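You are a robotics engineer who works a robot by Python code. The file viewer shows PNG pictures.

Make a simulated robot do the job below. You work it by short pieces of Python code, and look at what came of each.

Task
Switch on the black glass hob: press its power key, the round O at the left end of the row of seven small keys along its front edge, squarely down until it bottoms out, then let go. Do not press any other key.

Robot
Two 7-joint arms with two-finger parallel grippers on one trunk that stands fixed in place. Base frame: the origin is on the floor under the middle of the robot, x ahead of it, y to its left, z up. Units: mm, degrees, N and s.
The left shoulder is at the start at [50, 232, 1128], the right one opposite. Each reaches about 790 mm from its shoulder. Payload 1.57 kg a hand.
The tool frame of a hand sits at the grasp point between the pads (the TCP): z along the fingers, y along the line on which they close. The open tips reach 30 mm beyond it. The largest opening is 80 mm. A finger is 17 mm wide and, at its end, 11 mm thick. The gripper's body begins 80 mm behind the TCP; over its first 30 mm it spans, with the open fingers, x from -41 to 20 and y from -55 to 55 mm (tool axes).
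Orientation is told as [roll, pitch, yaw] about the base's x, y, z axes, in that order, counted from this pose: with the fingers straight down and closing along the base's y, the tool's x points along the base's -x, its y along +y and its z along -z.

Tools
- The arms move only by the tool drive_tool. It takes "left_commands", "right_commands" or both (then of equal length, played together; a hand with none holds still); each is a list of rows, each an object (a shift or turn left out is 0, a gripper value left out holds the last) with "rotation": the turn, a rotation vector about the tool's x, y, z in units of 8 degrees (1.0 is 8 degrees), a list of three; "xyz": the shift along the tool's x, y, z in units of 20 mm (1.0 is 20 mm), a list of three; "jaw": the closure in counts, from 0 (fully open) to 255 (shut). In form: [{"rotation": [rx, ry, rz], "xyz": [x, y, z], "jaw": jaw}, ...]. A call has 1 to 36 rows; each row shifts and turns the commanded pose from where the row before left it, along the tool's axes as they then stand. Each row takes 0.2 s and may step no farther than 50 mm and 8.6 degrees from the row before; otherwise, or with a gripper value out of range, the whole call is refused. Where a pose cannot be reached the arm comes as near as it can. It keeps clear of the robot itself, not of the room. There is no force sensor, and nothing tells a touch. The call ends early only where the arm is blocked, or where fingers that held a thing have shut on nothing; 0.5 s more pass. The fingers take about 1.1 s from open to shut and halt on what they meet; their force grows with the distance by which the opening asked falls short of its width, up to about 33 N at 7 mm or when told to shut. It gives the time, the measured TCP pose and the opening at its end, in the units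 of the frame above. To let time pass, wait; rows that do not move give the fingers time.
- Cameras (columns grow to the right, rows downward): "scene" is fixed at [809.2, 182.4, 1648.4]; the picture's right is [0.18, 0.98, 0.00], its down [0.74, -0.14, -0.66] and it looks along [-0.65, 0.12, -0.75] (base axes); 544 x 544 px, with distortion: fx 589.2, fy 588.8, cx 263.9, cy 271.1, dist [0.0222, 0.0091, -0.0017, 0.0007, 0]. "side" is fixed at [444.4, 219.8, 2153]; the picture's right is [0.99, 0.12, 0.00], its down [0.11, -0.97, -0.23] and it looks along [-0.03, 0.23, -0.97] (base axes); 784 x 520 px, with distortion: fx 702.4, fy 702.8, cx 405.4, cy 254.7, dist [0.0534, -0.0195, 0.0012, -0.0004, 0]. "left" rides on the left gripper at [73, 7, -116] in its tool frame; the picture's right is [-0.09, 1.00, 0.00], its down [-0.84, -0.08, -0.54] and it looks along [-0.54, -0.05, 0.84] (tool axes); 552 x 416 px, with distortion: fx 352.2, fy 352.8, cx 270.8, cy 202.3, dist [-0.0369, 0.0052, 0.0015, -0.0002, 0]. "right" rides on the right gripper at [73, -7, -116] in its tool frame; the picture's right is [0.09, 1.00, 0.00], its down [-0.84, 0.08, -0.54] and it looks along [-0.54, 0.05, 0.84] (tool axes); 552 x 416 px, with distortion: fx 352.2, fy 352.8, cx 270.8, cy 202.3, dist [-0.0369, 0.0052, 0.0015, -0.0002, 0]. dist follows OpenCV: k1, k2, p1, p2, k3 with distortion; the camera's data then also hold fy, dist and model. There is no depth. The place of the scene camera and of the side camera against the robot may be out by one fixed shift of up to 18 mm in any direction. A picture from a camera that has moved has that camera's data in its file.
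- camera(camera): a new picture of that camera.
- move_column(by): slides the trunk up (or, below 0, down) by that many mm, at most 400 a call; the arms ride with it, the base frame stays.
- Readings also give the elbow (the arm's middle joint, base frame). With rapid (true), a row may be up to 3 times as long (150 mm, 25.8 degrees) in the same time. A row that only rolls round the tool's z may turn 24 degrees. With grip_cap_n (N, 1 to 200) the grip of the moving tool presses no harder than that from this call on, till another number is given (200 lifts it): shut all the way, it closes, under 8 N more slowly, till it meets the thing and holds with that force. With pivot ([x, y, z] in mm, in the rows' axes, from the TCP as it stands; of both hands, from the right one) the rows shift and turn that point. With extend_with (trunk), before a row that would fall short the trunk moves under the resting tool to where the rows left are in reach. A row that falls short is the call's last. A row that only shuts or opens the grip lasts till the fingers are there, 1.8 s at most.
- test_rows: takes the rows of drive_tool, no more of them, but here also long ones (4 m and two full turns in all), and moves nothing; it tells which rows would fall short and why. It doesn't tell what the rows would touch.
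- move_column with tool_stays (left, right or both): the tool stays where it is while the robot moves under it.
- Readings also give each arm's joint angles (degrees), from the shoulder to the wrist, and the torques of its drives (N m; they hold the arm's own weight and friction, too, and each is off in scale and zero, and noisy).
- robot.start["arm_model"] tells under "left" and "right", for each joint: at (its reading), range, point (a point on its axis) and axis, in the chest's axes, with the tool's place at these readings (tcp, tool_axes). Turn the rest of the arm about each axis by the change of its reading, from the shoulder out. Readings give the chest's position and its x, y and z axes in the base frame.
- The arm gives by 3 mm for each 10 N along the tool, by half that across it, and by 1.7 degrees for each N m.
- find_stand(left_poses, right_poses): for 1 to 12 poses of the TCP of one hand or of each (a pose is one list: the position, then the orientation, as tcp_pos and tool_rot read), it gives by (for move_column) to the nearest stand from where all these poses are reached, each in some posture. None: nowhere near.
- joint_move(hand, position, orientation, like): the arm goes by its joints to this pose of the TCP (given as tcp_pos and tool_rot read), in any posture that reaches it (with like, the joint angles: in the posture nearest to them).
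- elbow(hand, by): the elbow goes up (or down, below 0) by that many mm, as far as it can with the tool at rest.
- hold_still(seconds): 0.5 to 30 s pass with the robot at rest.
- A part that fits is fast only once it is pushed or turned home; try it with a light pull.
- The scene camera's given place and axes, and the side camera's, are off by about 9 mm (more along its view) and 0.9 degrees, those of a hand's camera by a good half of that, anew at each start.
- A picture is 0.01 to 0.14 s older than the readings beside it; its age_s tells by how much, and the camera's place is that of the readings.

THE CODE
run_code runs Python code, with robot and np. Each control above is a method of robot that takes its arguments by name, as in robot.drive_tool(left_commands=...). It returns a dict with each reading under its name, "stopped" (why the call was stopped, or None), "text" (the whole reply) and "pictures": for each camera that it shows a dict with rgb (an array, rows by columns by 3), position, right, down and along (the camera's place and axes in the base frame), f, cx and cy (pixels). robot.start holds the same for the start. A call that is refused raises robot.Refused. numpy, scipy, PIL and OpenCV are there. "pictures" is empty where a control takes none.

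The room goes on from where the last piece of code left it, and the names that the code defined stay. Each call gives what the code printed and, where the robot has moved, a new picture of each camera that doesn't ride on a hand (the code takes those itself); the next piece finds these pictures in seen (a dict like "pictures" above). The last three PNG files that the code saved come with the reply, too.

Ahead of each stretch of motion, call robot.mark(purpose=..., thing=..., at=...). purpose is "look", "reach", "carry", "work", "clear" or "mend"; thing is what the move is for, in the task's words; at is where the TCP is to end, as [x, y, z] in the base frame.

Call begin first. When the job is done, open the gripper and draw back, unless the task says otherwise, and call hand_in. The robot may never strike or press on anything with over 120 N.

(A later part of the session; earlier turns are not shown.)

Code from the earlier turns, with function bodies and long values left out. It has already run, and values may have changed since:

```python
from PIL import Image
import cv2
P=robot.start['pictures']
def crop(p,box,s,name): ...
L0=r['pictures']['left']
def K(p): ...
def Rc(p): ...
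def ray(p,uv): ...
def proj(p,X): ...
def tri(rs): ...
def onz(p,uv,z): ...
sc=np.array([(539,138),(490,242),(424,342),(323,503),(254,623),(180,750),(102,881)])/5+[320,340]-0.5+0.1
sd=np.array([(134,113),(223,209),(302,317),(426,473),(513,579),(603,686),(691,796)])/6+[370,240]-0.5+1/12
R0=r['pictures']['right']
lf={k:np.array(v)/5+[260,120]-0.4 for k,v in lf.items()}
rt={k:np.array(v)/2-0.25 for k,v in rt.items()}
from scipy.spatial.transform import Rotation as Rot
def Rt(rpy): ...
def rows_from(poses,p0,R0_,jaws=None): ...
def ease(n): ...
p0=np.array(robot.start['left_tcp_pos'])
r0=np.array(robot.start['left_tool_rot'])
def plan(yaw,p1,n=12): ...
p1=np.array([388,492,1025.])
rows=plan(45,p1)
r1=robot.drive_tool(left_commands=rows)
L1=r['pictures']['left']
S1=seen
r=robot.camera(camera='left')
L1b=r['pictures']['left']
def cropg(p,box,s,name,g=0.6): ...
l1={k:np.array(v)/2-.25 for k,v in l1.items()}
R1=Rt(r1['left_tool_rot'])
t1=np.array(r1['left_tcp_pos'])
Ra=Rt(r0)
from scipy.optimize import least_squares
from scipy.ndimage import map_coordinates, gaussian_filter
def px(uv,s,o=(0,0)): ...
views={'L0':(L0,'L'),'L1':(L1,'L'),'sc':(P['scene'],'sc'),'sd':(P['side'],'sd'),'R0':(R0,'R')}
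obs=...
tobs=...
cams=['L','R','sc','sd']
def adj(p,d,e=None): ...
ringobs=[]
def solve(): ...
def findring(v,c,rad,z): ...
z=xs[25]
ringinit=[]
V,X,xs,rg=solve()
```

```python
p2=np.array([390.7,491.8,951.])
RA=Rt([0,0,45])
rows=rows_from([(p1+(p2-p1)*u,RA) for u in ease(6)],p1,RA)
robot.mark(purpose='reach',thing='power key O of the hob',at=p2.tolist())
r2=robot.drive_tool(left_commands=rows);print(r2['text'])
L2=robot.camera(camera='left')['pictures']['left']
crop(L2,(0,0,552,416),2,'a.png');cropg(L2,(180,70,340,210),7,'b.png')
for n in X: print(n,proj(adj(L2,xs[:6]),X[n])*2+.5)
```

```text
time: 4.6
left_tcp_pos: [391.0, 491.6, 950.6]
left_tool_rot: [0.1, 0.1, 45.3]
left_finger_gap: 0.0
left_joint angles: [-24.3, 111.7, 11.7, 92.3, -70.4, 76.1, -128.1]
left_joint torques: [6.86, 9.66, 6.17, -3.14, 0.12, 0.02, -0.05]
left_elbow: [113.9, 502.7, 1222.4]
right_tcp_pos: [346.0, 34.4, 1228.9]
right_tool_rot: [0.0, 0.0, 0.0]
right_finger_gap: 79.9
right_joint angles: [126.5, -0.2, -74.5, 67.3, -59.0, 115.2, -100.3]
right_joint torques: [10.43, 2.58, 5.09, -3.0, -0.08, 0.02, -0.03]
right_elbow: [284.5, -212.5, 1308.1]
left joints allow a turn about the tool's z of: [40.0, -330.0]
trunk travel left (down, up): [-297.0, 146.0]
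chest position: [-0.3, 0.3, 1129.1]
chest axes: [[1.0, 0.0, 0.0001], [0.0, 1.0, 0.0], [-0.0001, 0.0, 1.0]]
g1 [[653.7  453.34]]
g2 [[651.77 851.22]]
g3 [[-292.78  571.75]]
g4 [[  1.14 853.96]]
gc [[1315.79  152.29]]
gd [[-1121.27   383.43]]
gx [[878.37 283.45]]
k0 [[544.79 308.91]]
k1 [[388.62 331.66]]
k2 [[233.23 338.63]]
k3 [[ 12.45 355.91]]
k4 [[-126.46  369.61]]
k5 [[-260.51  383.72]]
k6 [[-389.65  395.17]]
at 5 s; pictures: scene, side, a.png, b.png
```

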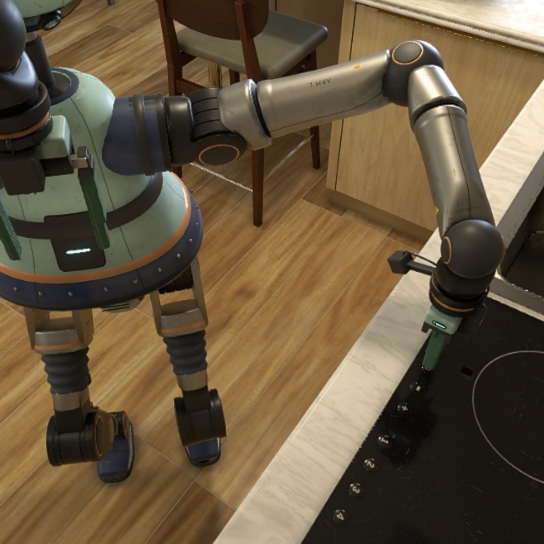

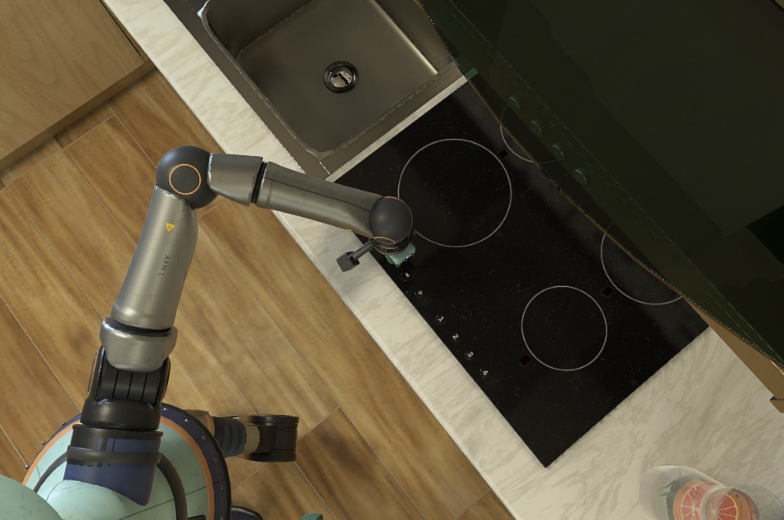

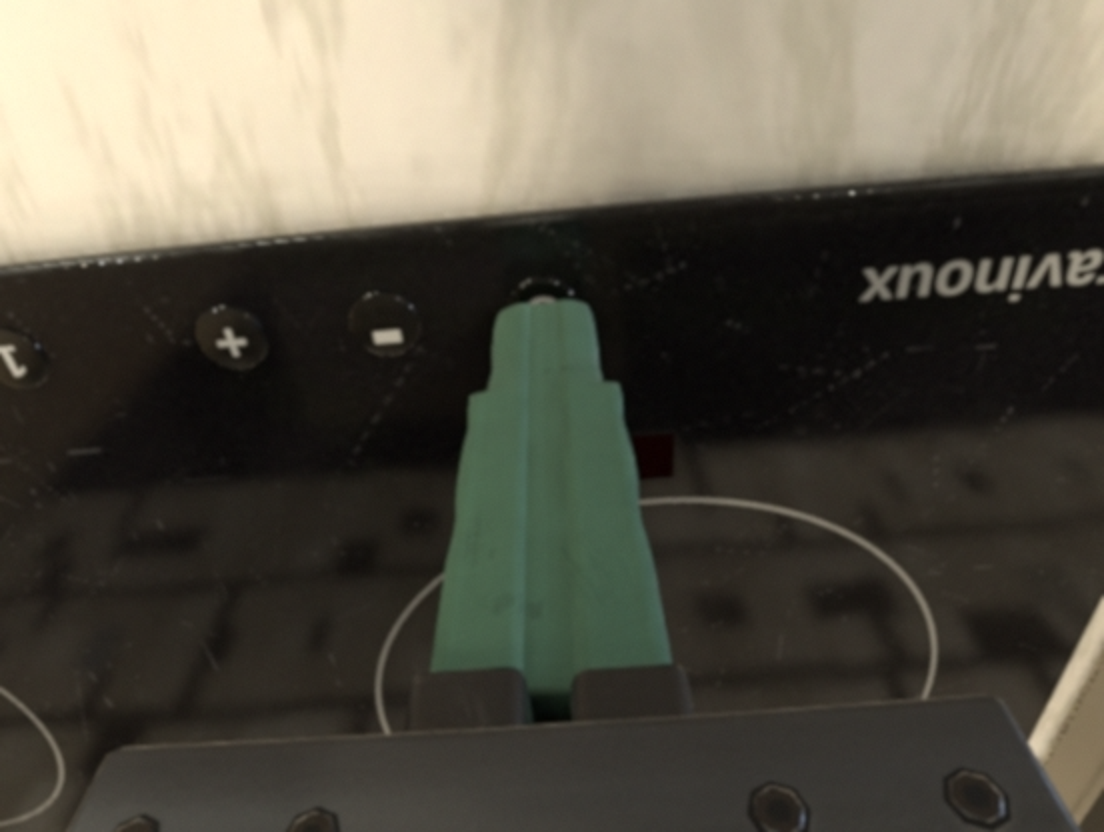

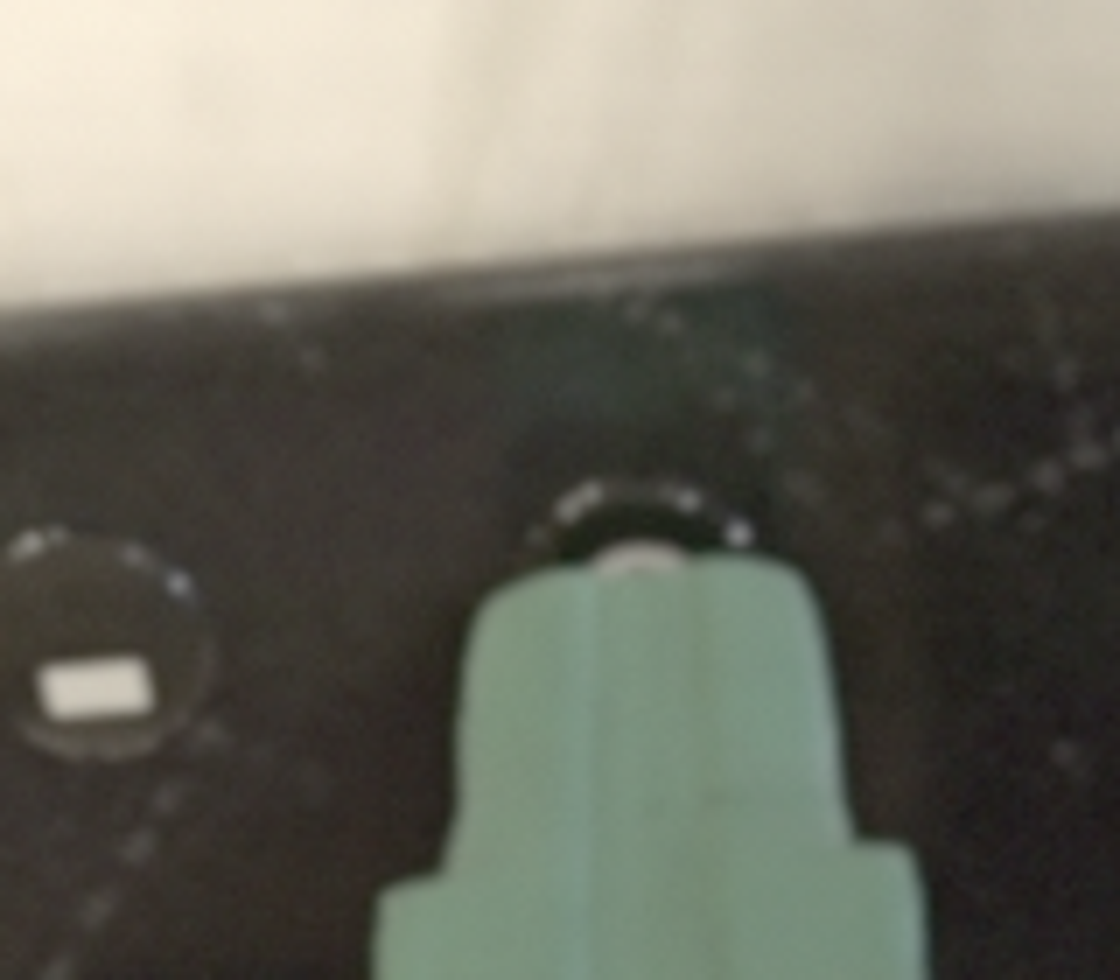

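```python
S2=seen
views['L2']=(L2,'L')
obs+=[('L2','k1',px((387,337),2),.5),('L2','k2',px((231,343),2),.5),('L2','k3',px((10,360),2),1.5),('L2','gx',px((878,286),2),.6)]
V['L2']=adj(L2,xs[:6])
for j in (0,1):
    u=findring('L2',rg[3*j:3*j+2],rg[3*j+2],xs[25]);print(len(u))
    if len(u)>3: ringobs.append(('L2',j,u))
V,X,xs,rg=solve()
cropg(S2['scene'],(390,300,500,420),8,'b.png')
```

```text
15
7
rms 0.3650817473964548
[[-0.84 -2.56 -0.54 -0.46  0.37  0.25]
 [-0.98  0.65  5.11 -0.12 -0.57 -0.06]
 [-8.68  3.53 -4.54  0.34 -0.36  0.05]
 [ 0.14  7.85  7.46 -0.34  0.13  0.42]]
z [907.02 905.33] [1.25 1.32]
k0 [391.22 490.87 907.02] [0.76 0.74] k6 [574.14 307.5  907.02]
rings [491.82 629.9  103.94 706.36 400.74  73.97]
[[ 0.46  0.05  0.01  0.02 -0.09  0.01]
 [ 0.01 -0.35  0.27 -0.   -0.   -0.01]
 [-0.28 -0.04 -0.32 -0.03  0.04 -0.01]]
tool res [-1.12  0.18 -0.42  1.1   0.64  0.15  0.11 -0.92 -0.43 -0.35 -0.14 -0.13]
at 5 s; pictures: b.png
```

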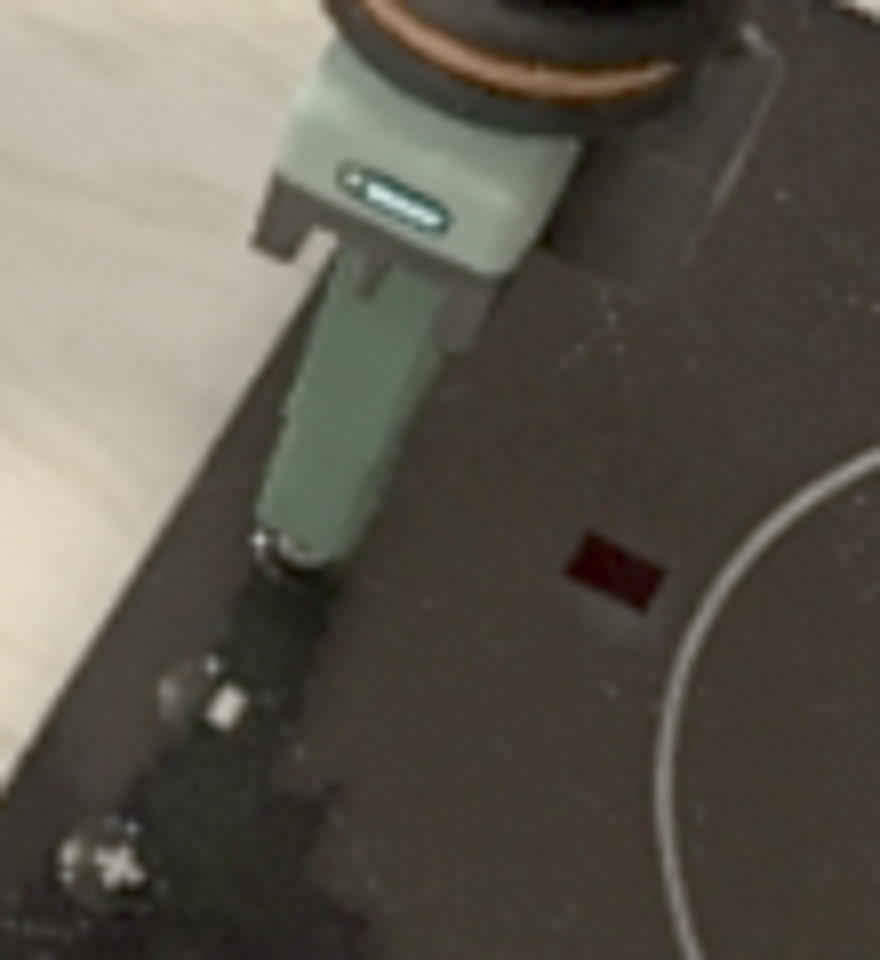

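```python
p3=np.array([390.8,491.4,930.5])
rows=rows_from([(p2+(p3-p2)*u,RA) for u in (.2,.45,.65,.8,.92,1.)],p2,RA)
robot.mark(purpose='work',thing='power key O of the hob',at=[391,491,934])
r3=robot.drive_tool(left_commands=rows);print(r3['text'])
L3=robot.camera(camera='left')['pictures']['left']
crop(L3,(0,0,552,416),2,'a.png')
for n in ('k1','k2','gx'): print(n,proj(adj(L3,xs[:6]),X[n])*2+.5)
```

```text
time: 6.0
left_tcp_pos: [392.0, 491.4, 936.0]
left_tool_rot: [0.2, 0.0, 45.2]
left_finger_gap: 0.0
left_joint angles: [-26.5, 111.4, 11.7, 92.4, -71.0, 73.8, -127.9]
left_joint torques: [3.93, 7.99, 4.22, -1.88, 0.35, -0.76, -0.03]
left_elbow: [117.0, 506.5, 1217.7]
right_tcp_pos: [343.8, 34.0, 1228.6]
right_tool_rot: [0.1, -0.1, 0.0]
right_finger_gap: 79.9
right_joint angles: [126.4, -0.2, -74.5, 67.4, -59.0, 115.1, -100.2]
right_joint torques: [9.89, 2.96, 5.08, -2.87, -0.07, 0.06, -0.04]
right_elbow: [284.5, -212.5, 1308.1]
left joints allow a turn about the tool's z of: [40.0, -330.0]
trunk travel left (down, up): [-297.0, 146.0]
chest position: [0.2, -1.1, 1128.5]
chest axes: [[1.0, 0.0, 0.001], [0.0, 1.0, 0.0006], [-0.001, -0.0006, 1.0]]
k1 [[378.84 364.62]]
k2 [[212.44 371.07]]
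gx [[903.92 312.26]]
at 6 s; pictures: scene, side, a.png
```

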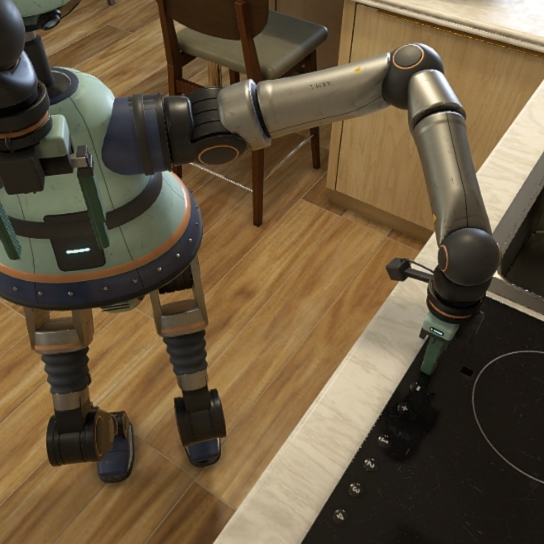

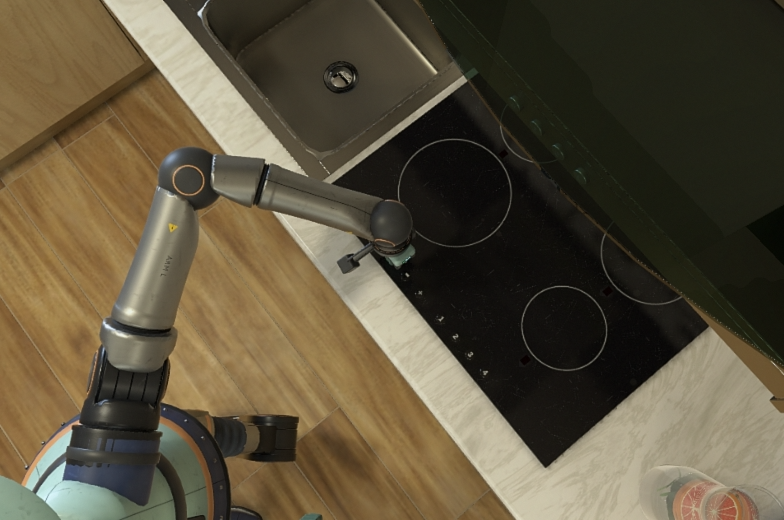

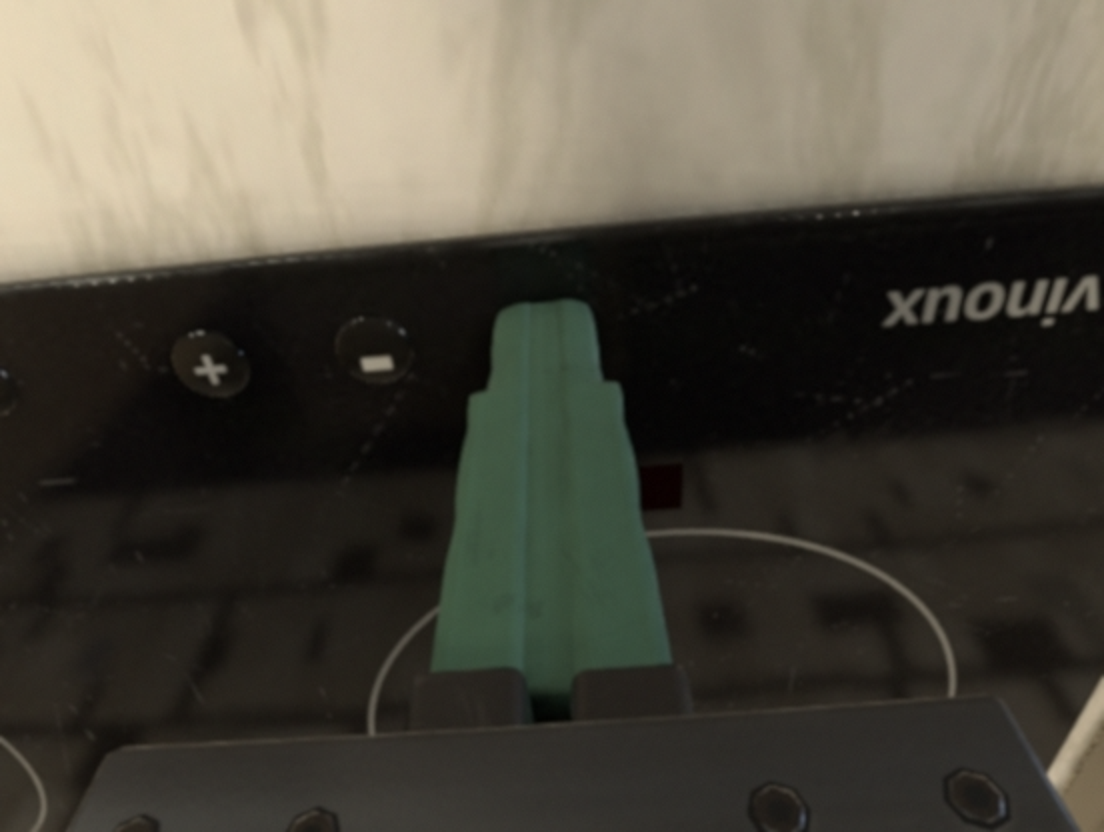

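```python
robot.mark(purpose='work',thing='power key O of the hob',at=[391,491,935])
r4=robot.drive_tool(left_commands=[{'xyz':[0,0,.09]},{'xyz':[0,0,.07]}]);print(r4['text'])
L4=robot.camera(camera='left')['pictures']['left']
crop(L4,(0,0,552,416),2,'a.png')
def cen(p,uv,h=9):
    u,v=int(uv[0]),int(uv[1]);g=p['rgb'][v-h:v+h+1,u-h-3:u+h+4].astype(float).mean(2);w=np.clip(g-(g.max()+np.median(g))/2,0,None)
    yy,xx=np.mgrid[v-h:v+h+1,u-h-3:u+h+4];return np.array([(w*xx).sum(),(w*yy).sum()])/w.sum()
for uv in [(188,182),(105,185)]: print(cen(L3,uv),cen(L4,uv))
```

```text
time: 6.6
left_tcp_pos: [391.9, 491.4, 936.0]
left_tool_rot: [0.1, -0.1, 45.2]
left_finger_gap: 0.0
left_joint angles: [-26.5, 111.2, 11.7, 92.5, -71.2, 73.7, -127.9]
left_joint torques: [1.17, 6.07, 2.22, -0.89, 0.38, -0.85, -0.05]
left_elbow: [117.0, 506.5, 1217.7]
right_tcp_pos: [344.8, 33.6, 1229.1]
right_tool_rot: [0.1, -0.1, 0.0]
right_finger_gap: 79.9
right_joint angles: [126.4, -0.2, -74.5, 67.4, -59.0, 115.1, -100.2]
right_joint torques: [10.2, 2.57, 5.03, -3.07, -0.07, 0.03, -0.04]
right_elbow: [284.5, -212.5, 1308.1]
left joints allow a turn about the tool's z of: [40.0, -330.0]
trunk travel left (down, up): [-297.0, 146.0]
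chest position: [-0.2, -1.6, 1128.6]
chest axes: [[1.0, 0.0, 0.0014], [0.0, 1.0, 0.0012], [-0.0014, -0.0012, 1.0]]
[187.86 181.38] [187.88 181.34]
[104.61 184.17] [104.76 184.13]
at 7 s; pictures: scene, side, a.png
```

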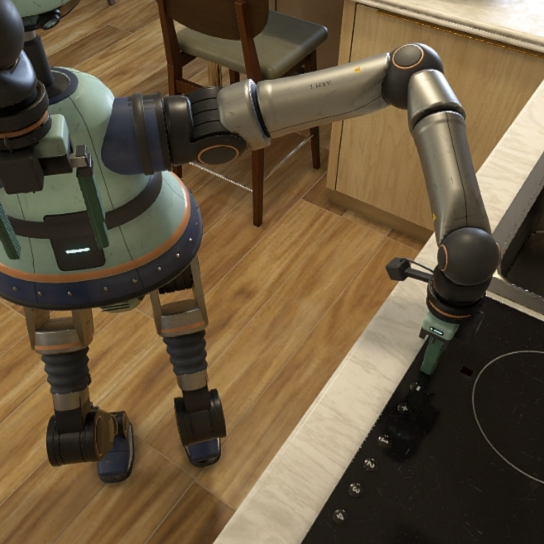

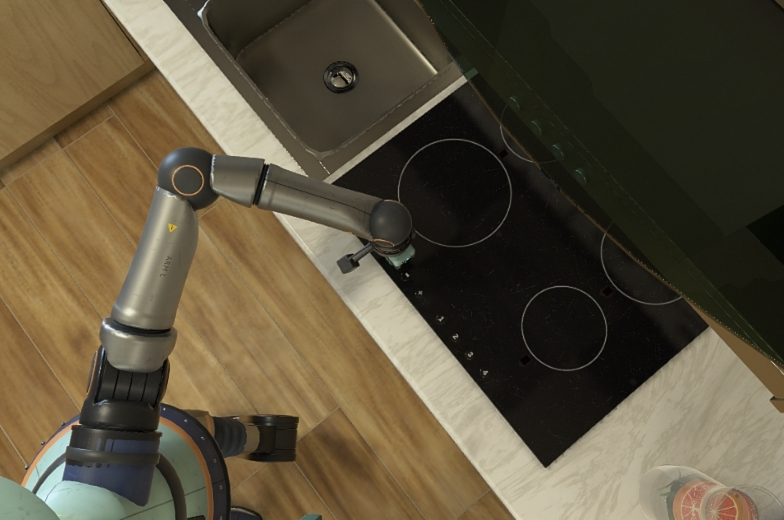

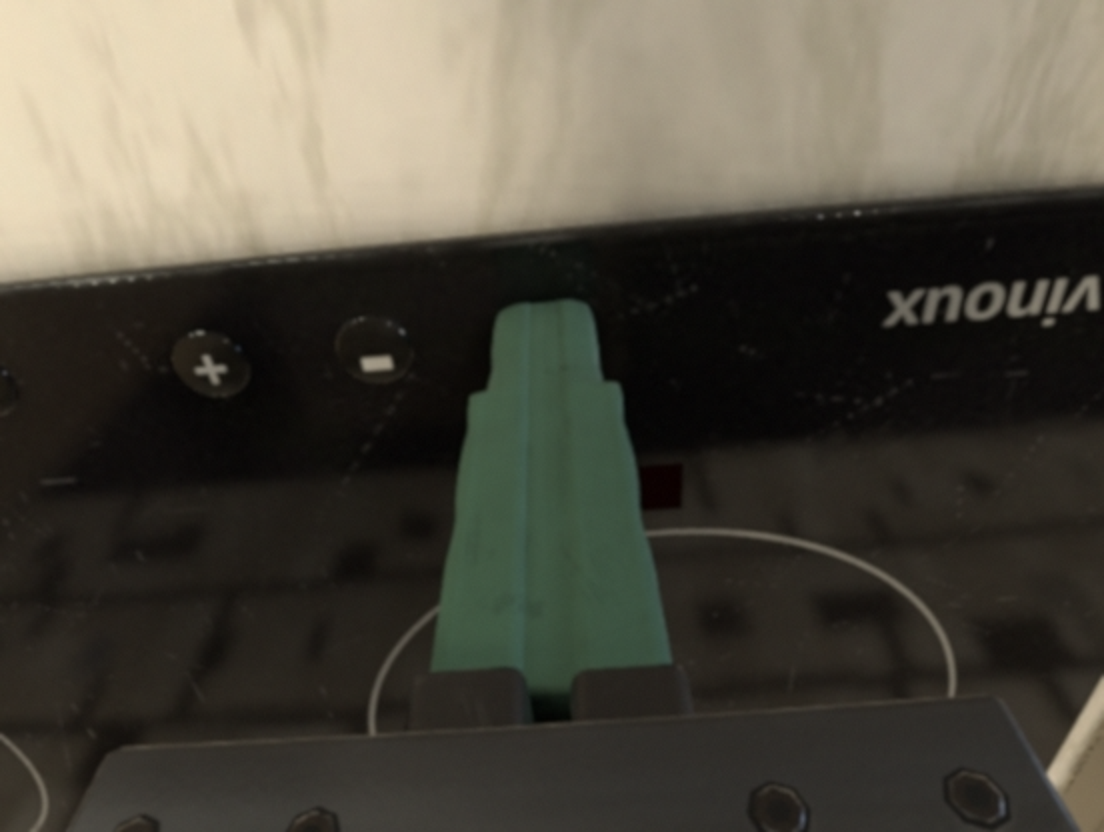

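```python
p4=p3-[0,0,3.2]
p5=np.array([362,463,1075.]);c=p4+[0,0,100]
s=ease(9)
rows=rows_from([((1-u)**2*p4+2*u*(1-u)*c+u*u*p5,RA) for u in s],p4,RA,[255,255,255,204,153,102,51,0,0])
robot.mark(purpose='clear',thing='power key O of the hob',at=p5.tolist())
r5=robot.drive_tool(left_commands=rows);print(r5['text'])
L5=robot.camera(camera='left')['pictures']['left']
crop(L5,(0,0,552,416),2,'a.png')
```

```text
time: 8.8
left_tcp_pos: [364.1, 464.5, 1076.0]
left_tool_rot: [0.3, 0.0, 45.2]
left_finger_gap: 79.7
left_joint angles: [-5.1, 115.9, 12.3, 95.3, -63.9, 93.8, -124.6]
left_joint torques: [5.89, 10.39, 5.94, -3.61, 0.1, 0.07, -0.02]
left_elbow: [81.3, 497.2, 1260.3]
right_tcp_pos: [346.0, 34.0, 1229.3]
right_tool_rot: [0.0, 0.0, 0.0]
right_finger_gap: 79.9
right_joint angles: [126.5, -0.2, -74.5, 67.3, -59.0, 115.2, -100.3]
right_joint torques: [10.44, 2.97, 5.08, -2.99, -0.06, 0.06, -0.02]
right_elbow: [284.5, -212.5, 1308.1]
left joints allow a turn about the tool's z of: [50.0, -310.0]
trunk travel left (down, up): [-297.0, 146.0]
chest position: [1.1, 0.5, 1128.8]
chest axes: [[1.0, 0.0, 0.0], [0.0, 1.0, 0.0], [0.0, 0.0, 1.0]]
at 9 s; pictures: scene, side, a.png
```

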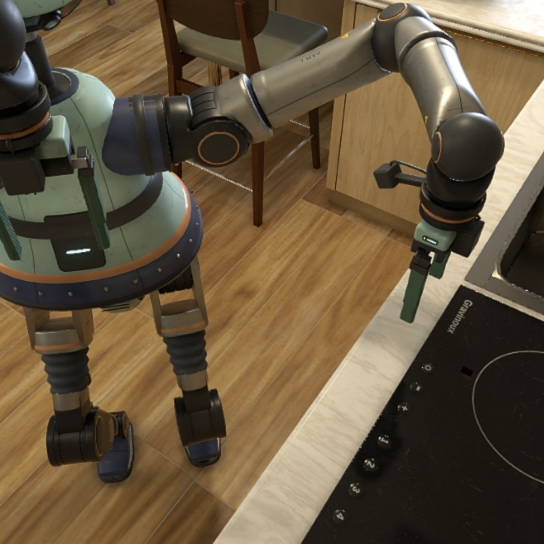

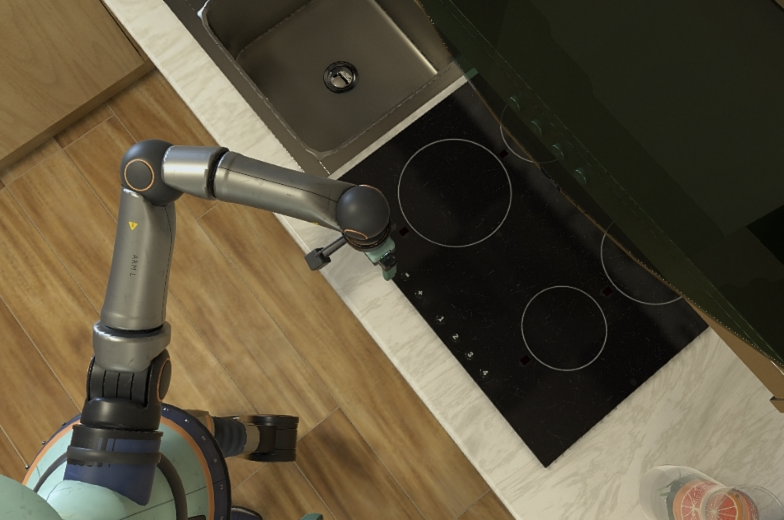

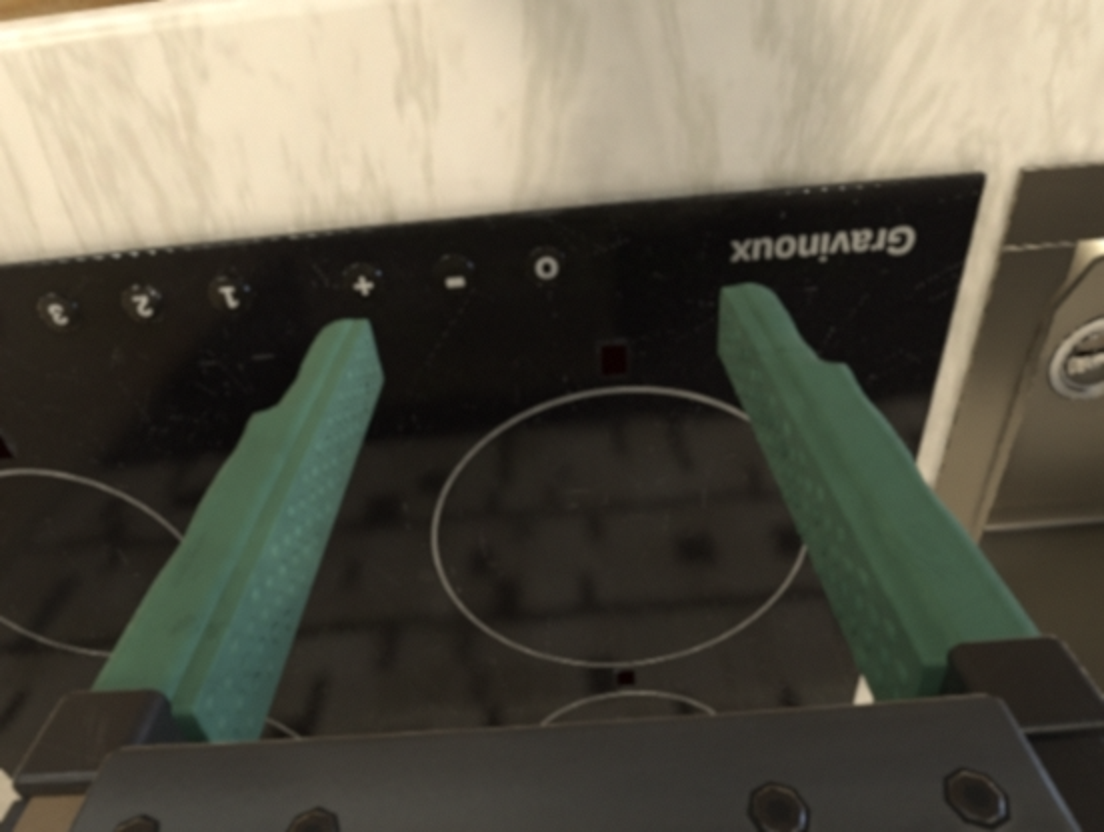

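```python
S5=seen
def avg(c,n=8): return np.mean([robot.camera(camera=c)['pictures'][c]['rgb'].astype(float) for _ in range(n)],0)
A=avg('left');B=avg('scene')
cropg({'rgb':A},(150,105,330,200),7,'a.png')
im=np.hstack([P['scene']['rgb'][280:544,310:544],B[280:544,310:544]]);cropg({'rgb':im},(0,0,468,264),3,'b.png')
im=np.hstack([P['side']['rgb'][70:480,310:720],S5['side']['rgb'][70:480,310:720]]);cropg({'rgb':im},(0,0,820,410),2,'c.png')
views['L5']=(L5,'L')
for k,uv in enumerate([(546,268),(455,283),(363,286),(229,297),(143,306),(58,315)]): obs.append(('L5',f'k{k}',px(uv,2),.5))
obs+=[('L5','g1',px((614,360),2),.5),('L5','g2',px((626,678),2),.5),('L5','gx',px((741,250),2),.5)]
V['L5']=adj(L5,xs[:6])
for j in (0,1):
    u=findring('L5',rg[3*j:3*j+2],rg[3*j+2],xs[25])
    if len(u)>3: ringobs.append(('L5',j,u))
V,X,xs,rg=solve()
```

```text
rms 0.3760277656531932
[[-0.66 -2.41 -0.53 -0.44  0.33  0.25]
 [-0.92  0.6   5.65 -0.1  -0.56 -0.06]
 [-7.96  4.38 -4.25  0.39 -0.41  0.08]
 [ 0.93  9.09  8.26 -0.3   0.09  0.44]]
z [906.93 905.18] [1.26 1.32]
k0 [391.14 490.65 906.93] [0.74 0.74] k6 [573.98 307.38 906.93]
rings [491.71 629.59 103.93 706.02 400.49  73.92]
[[ 0.42 -0.03 -0.02  0.03 -0.08  0.02]
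 [ 0.03 -0.6   0.16  0.    0.03  0.  ]
 [-0.33 -0.25 -0.41 -0.06  0.06  0.  ]
 [-0.03  0.49  0.18  0.01 -0.06 -0.03]]
tool res [-1.15  0.13 -0.44  1.06  0.6   0.11  0.07 -0.95 -0.34 -0.43 -0.04 -0.21]
at 9 s; pictures: a.png, b.png, c.png
```

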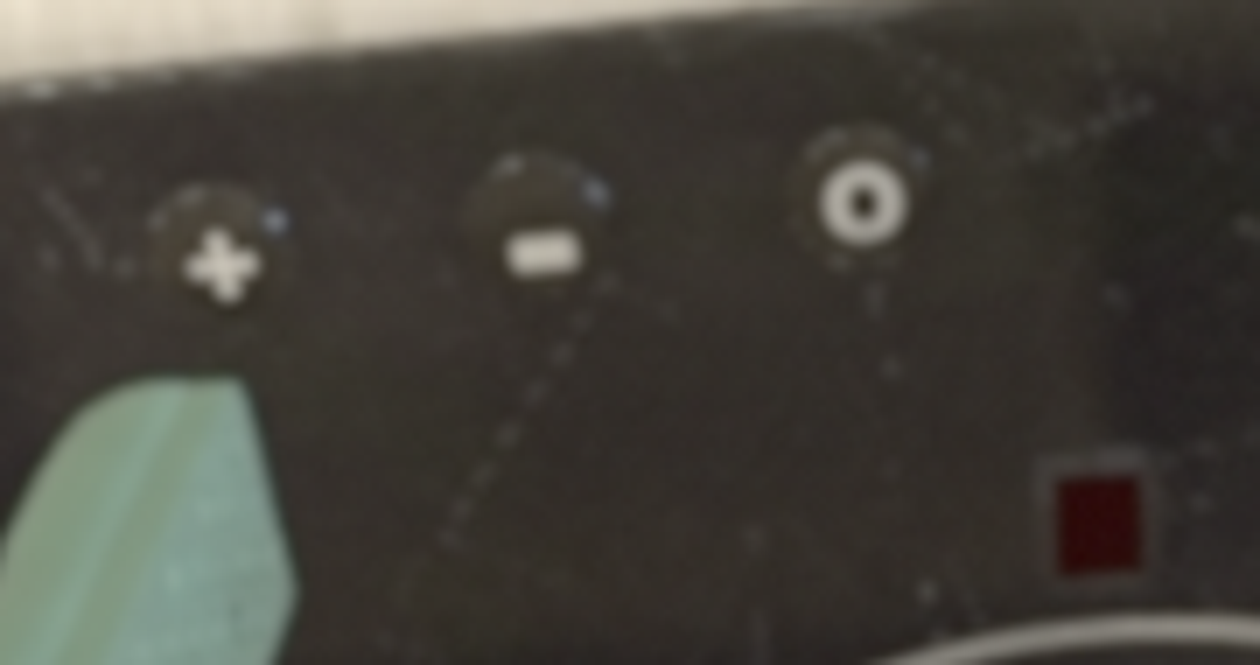

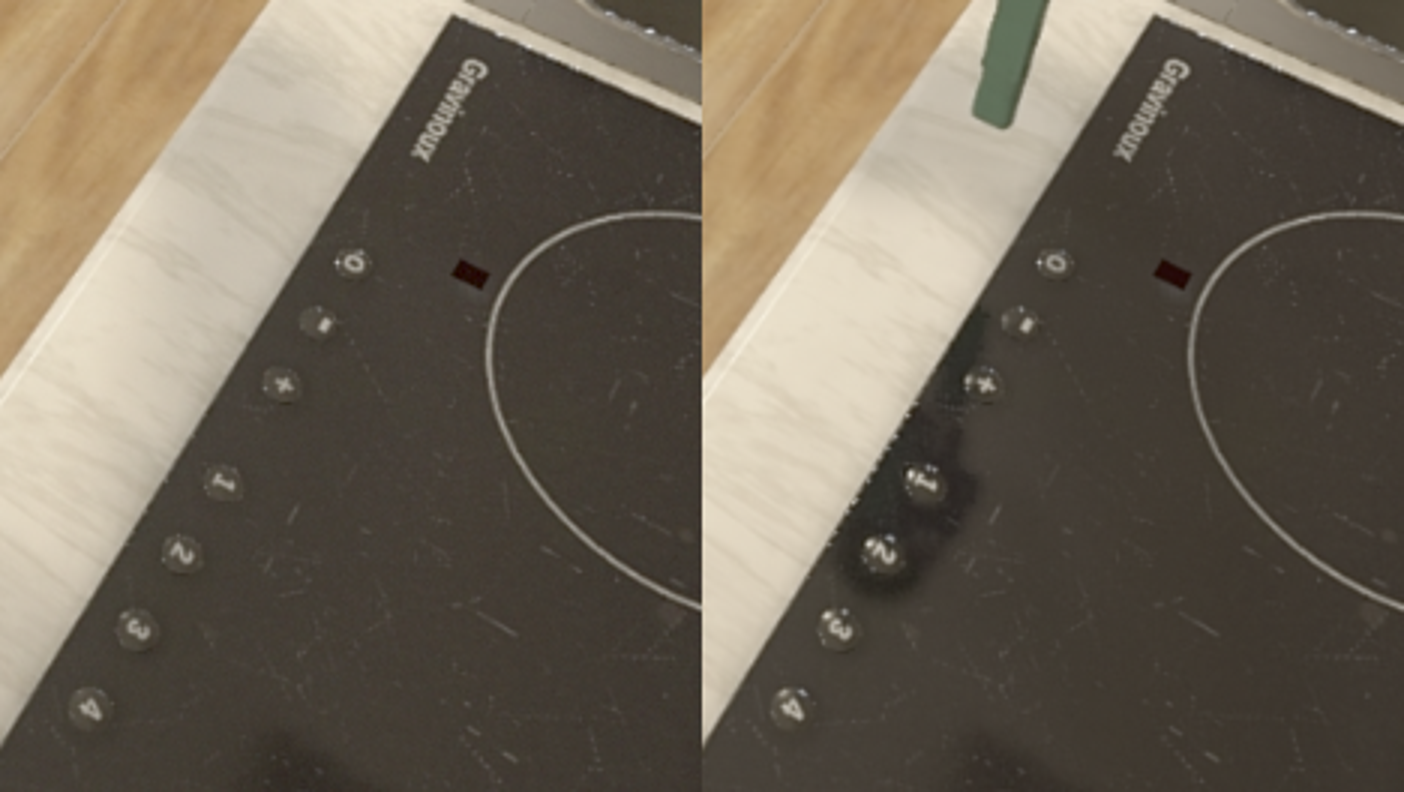

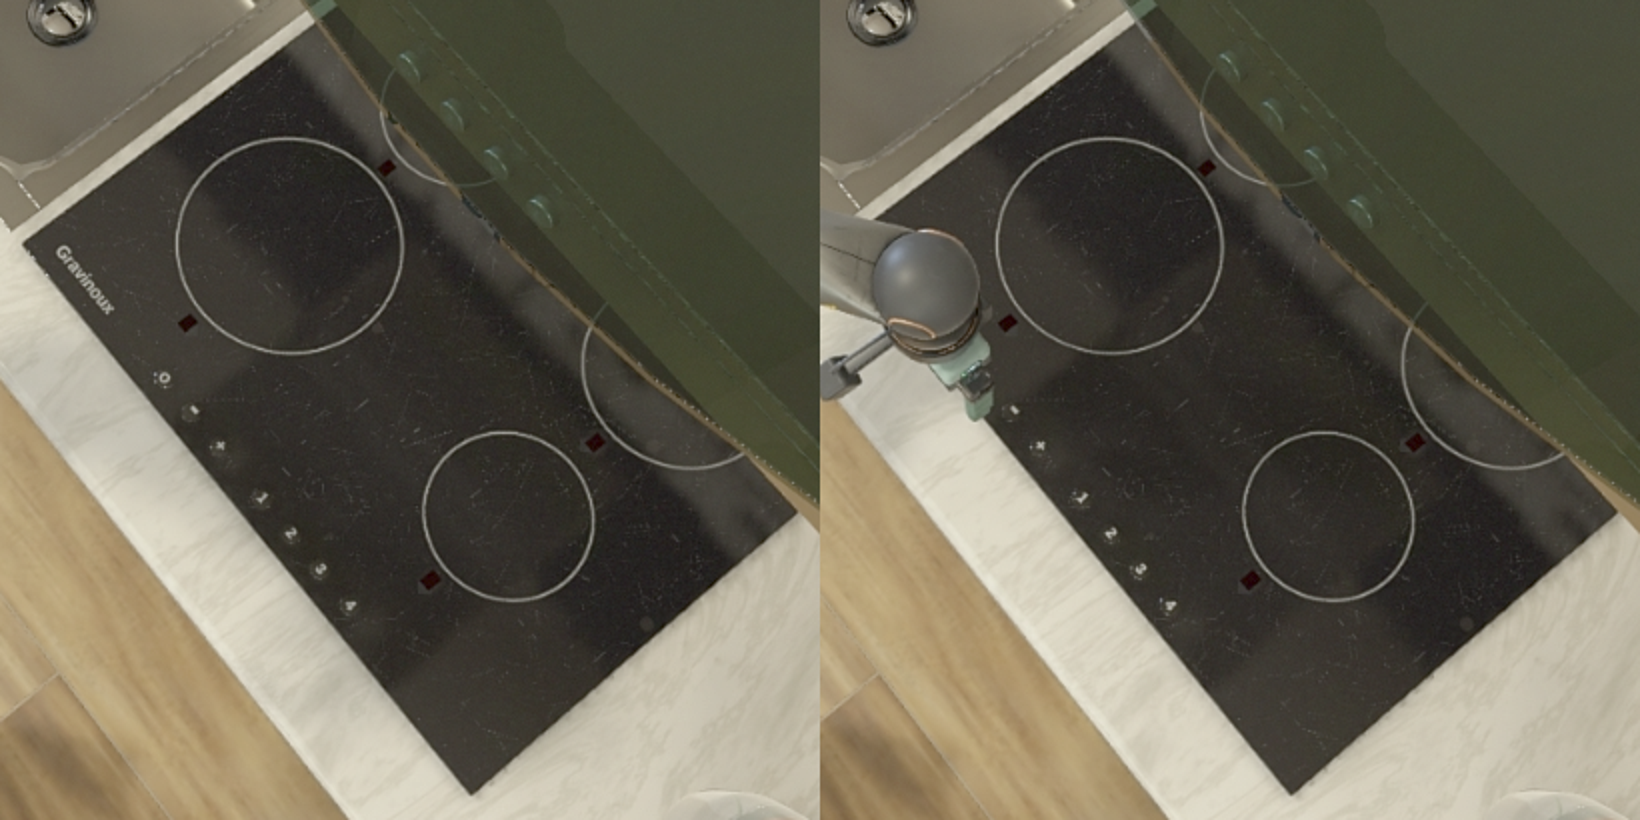

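Request:
hand_in()

```text
Handed in.
```

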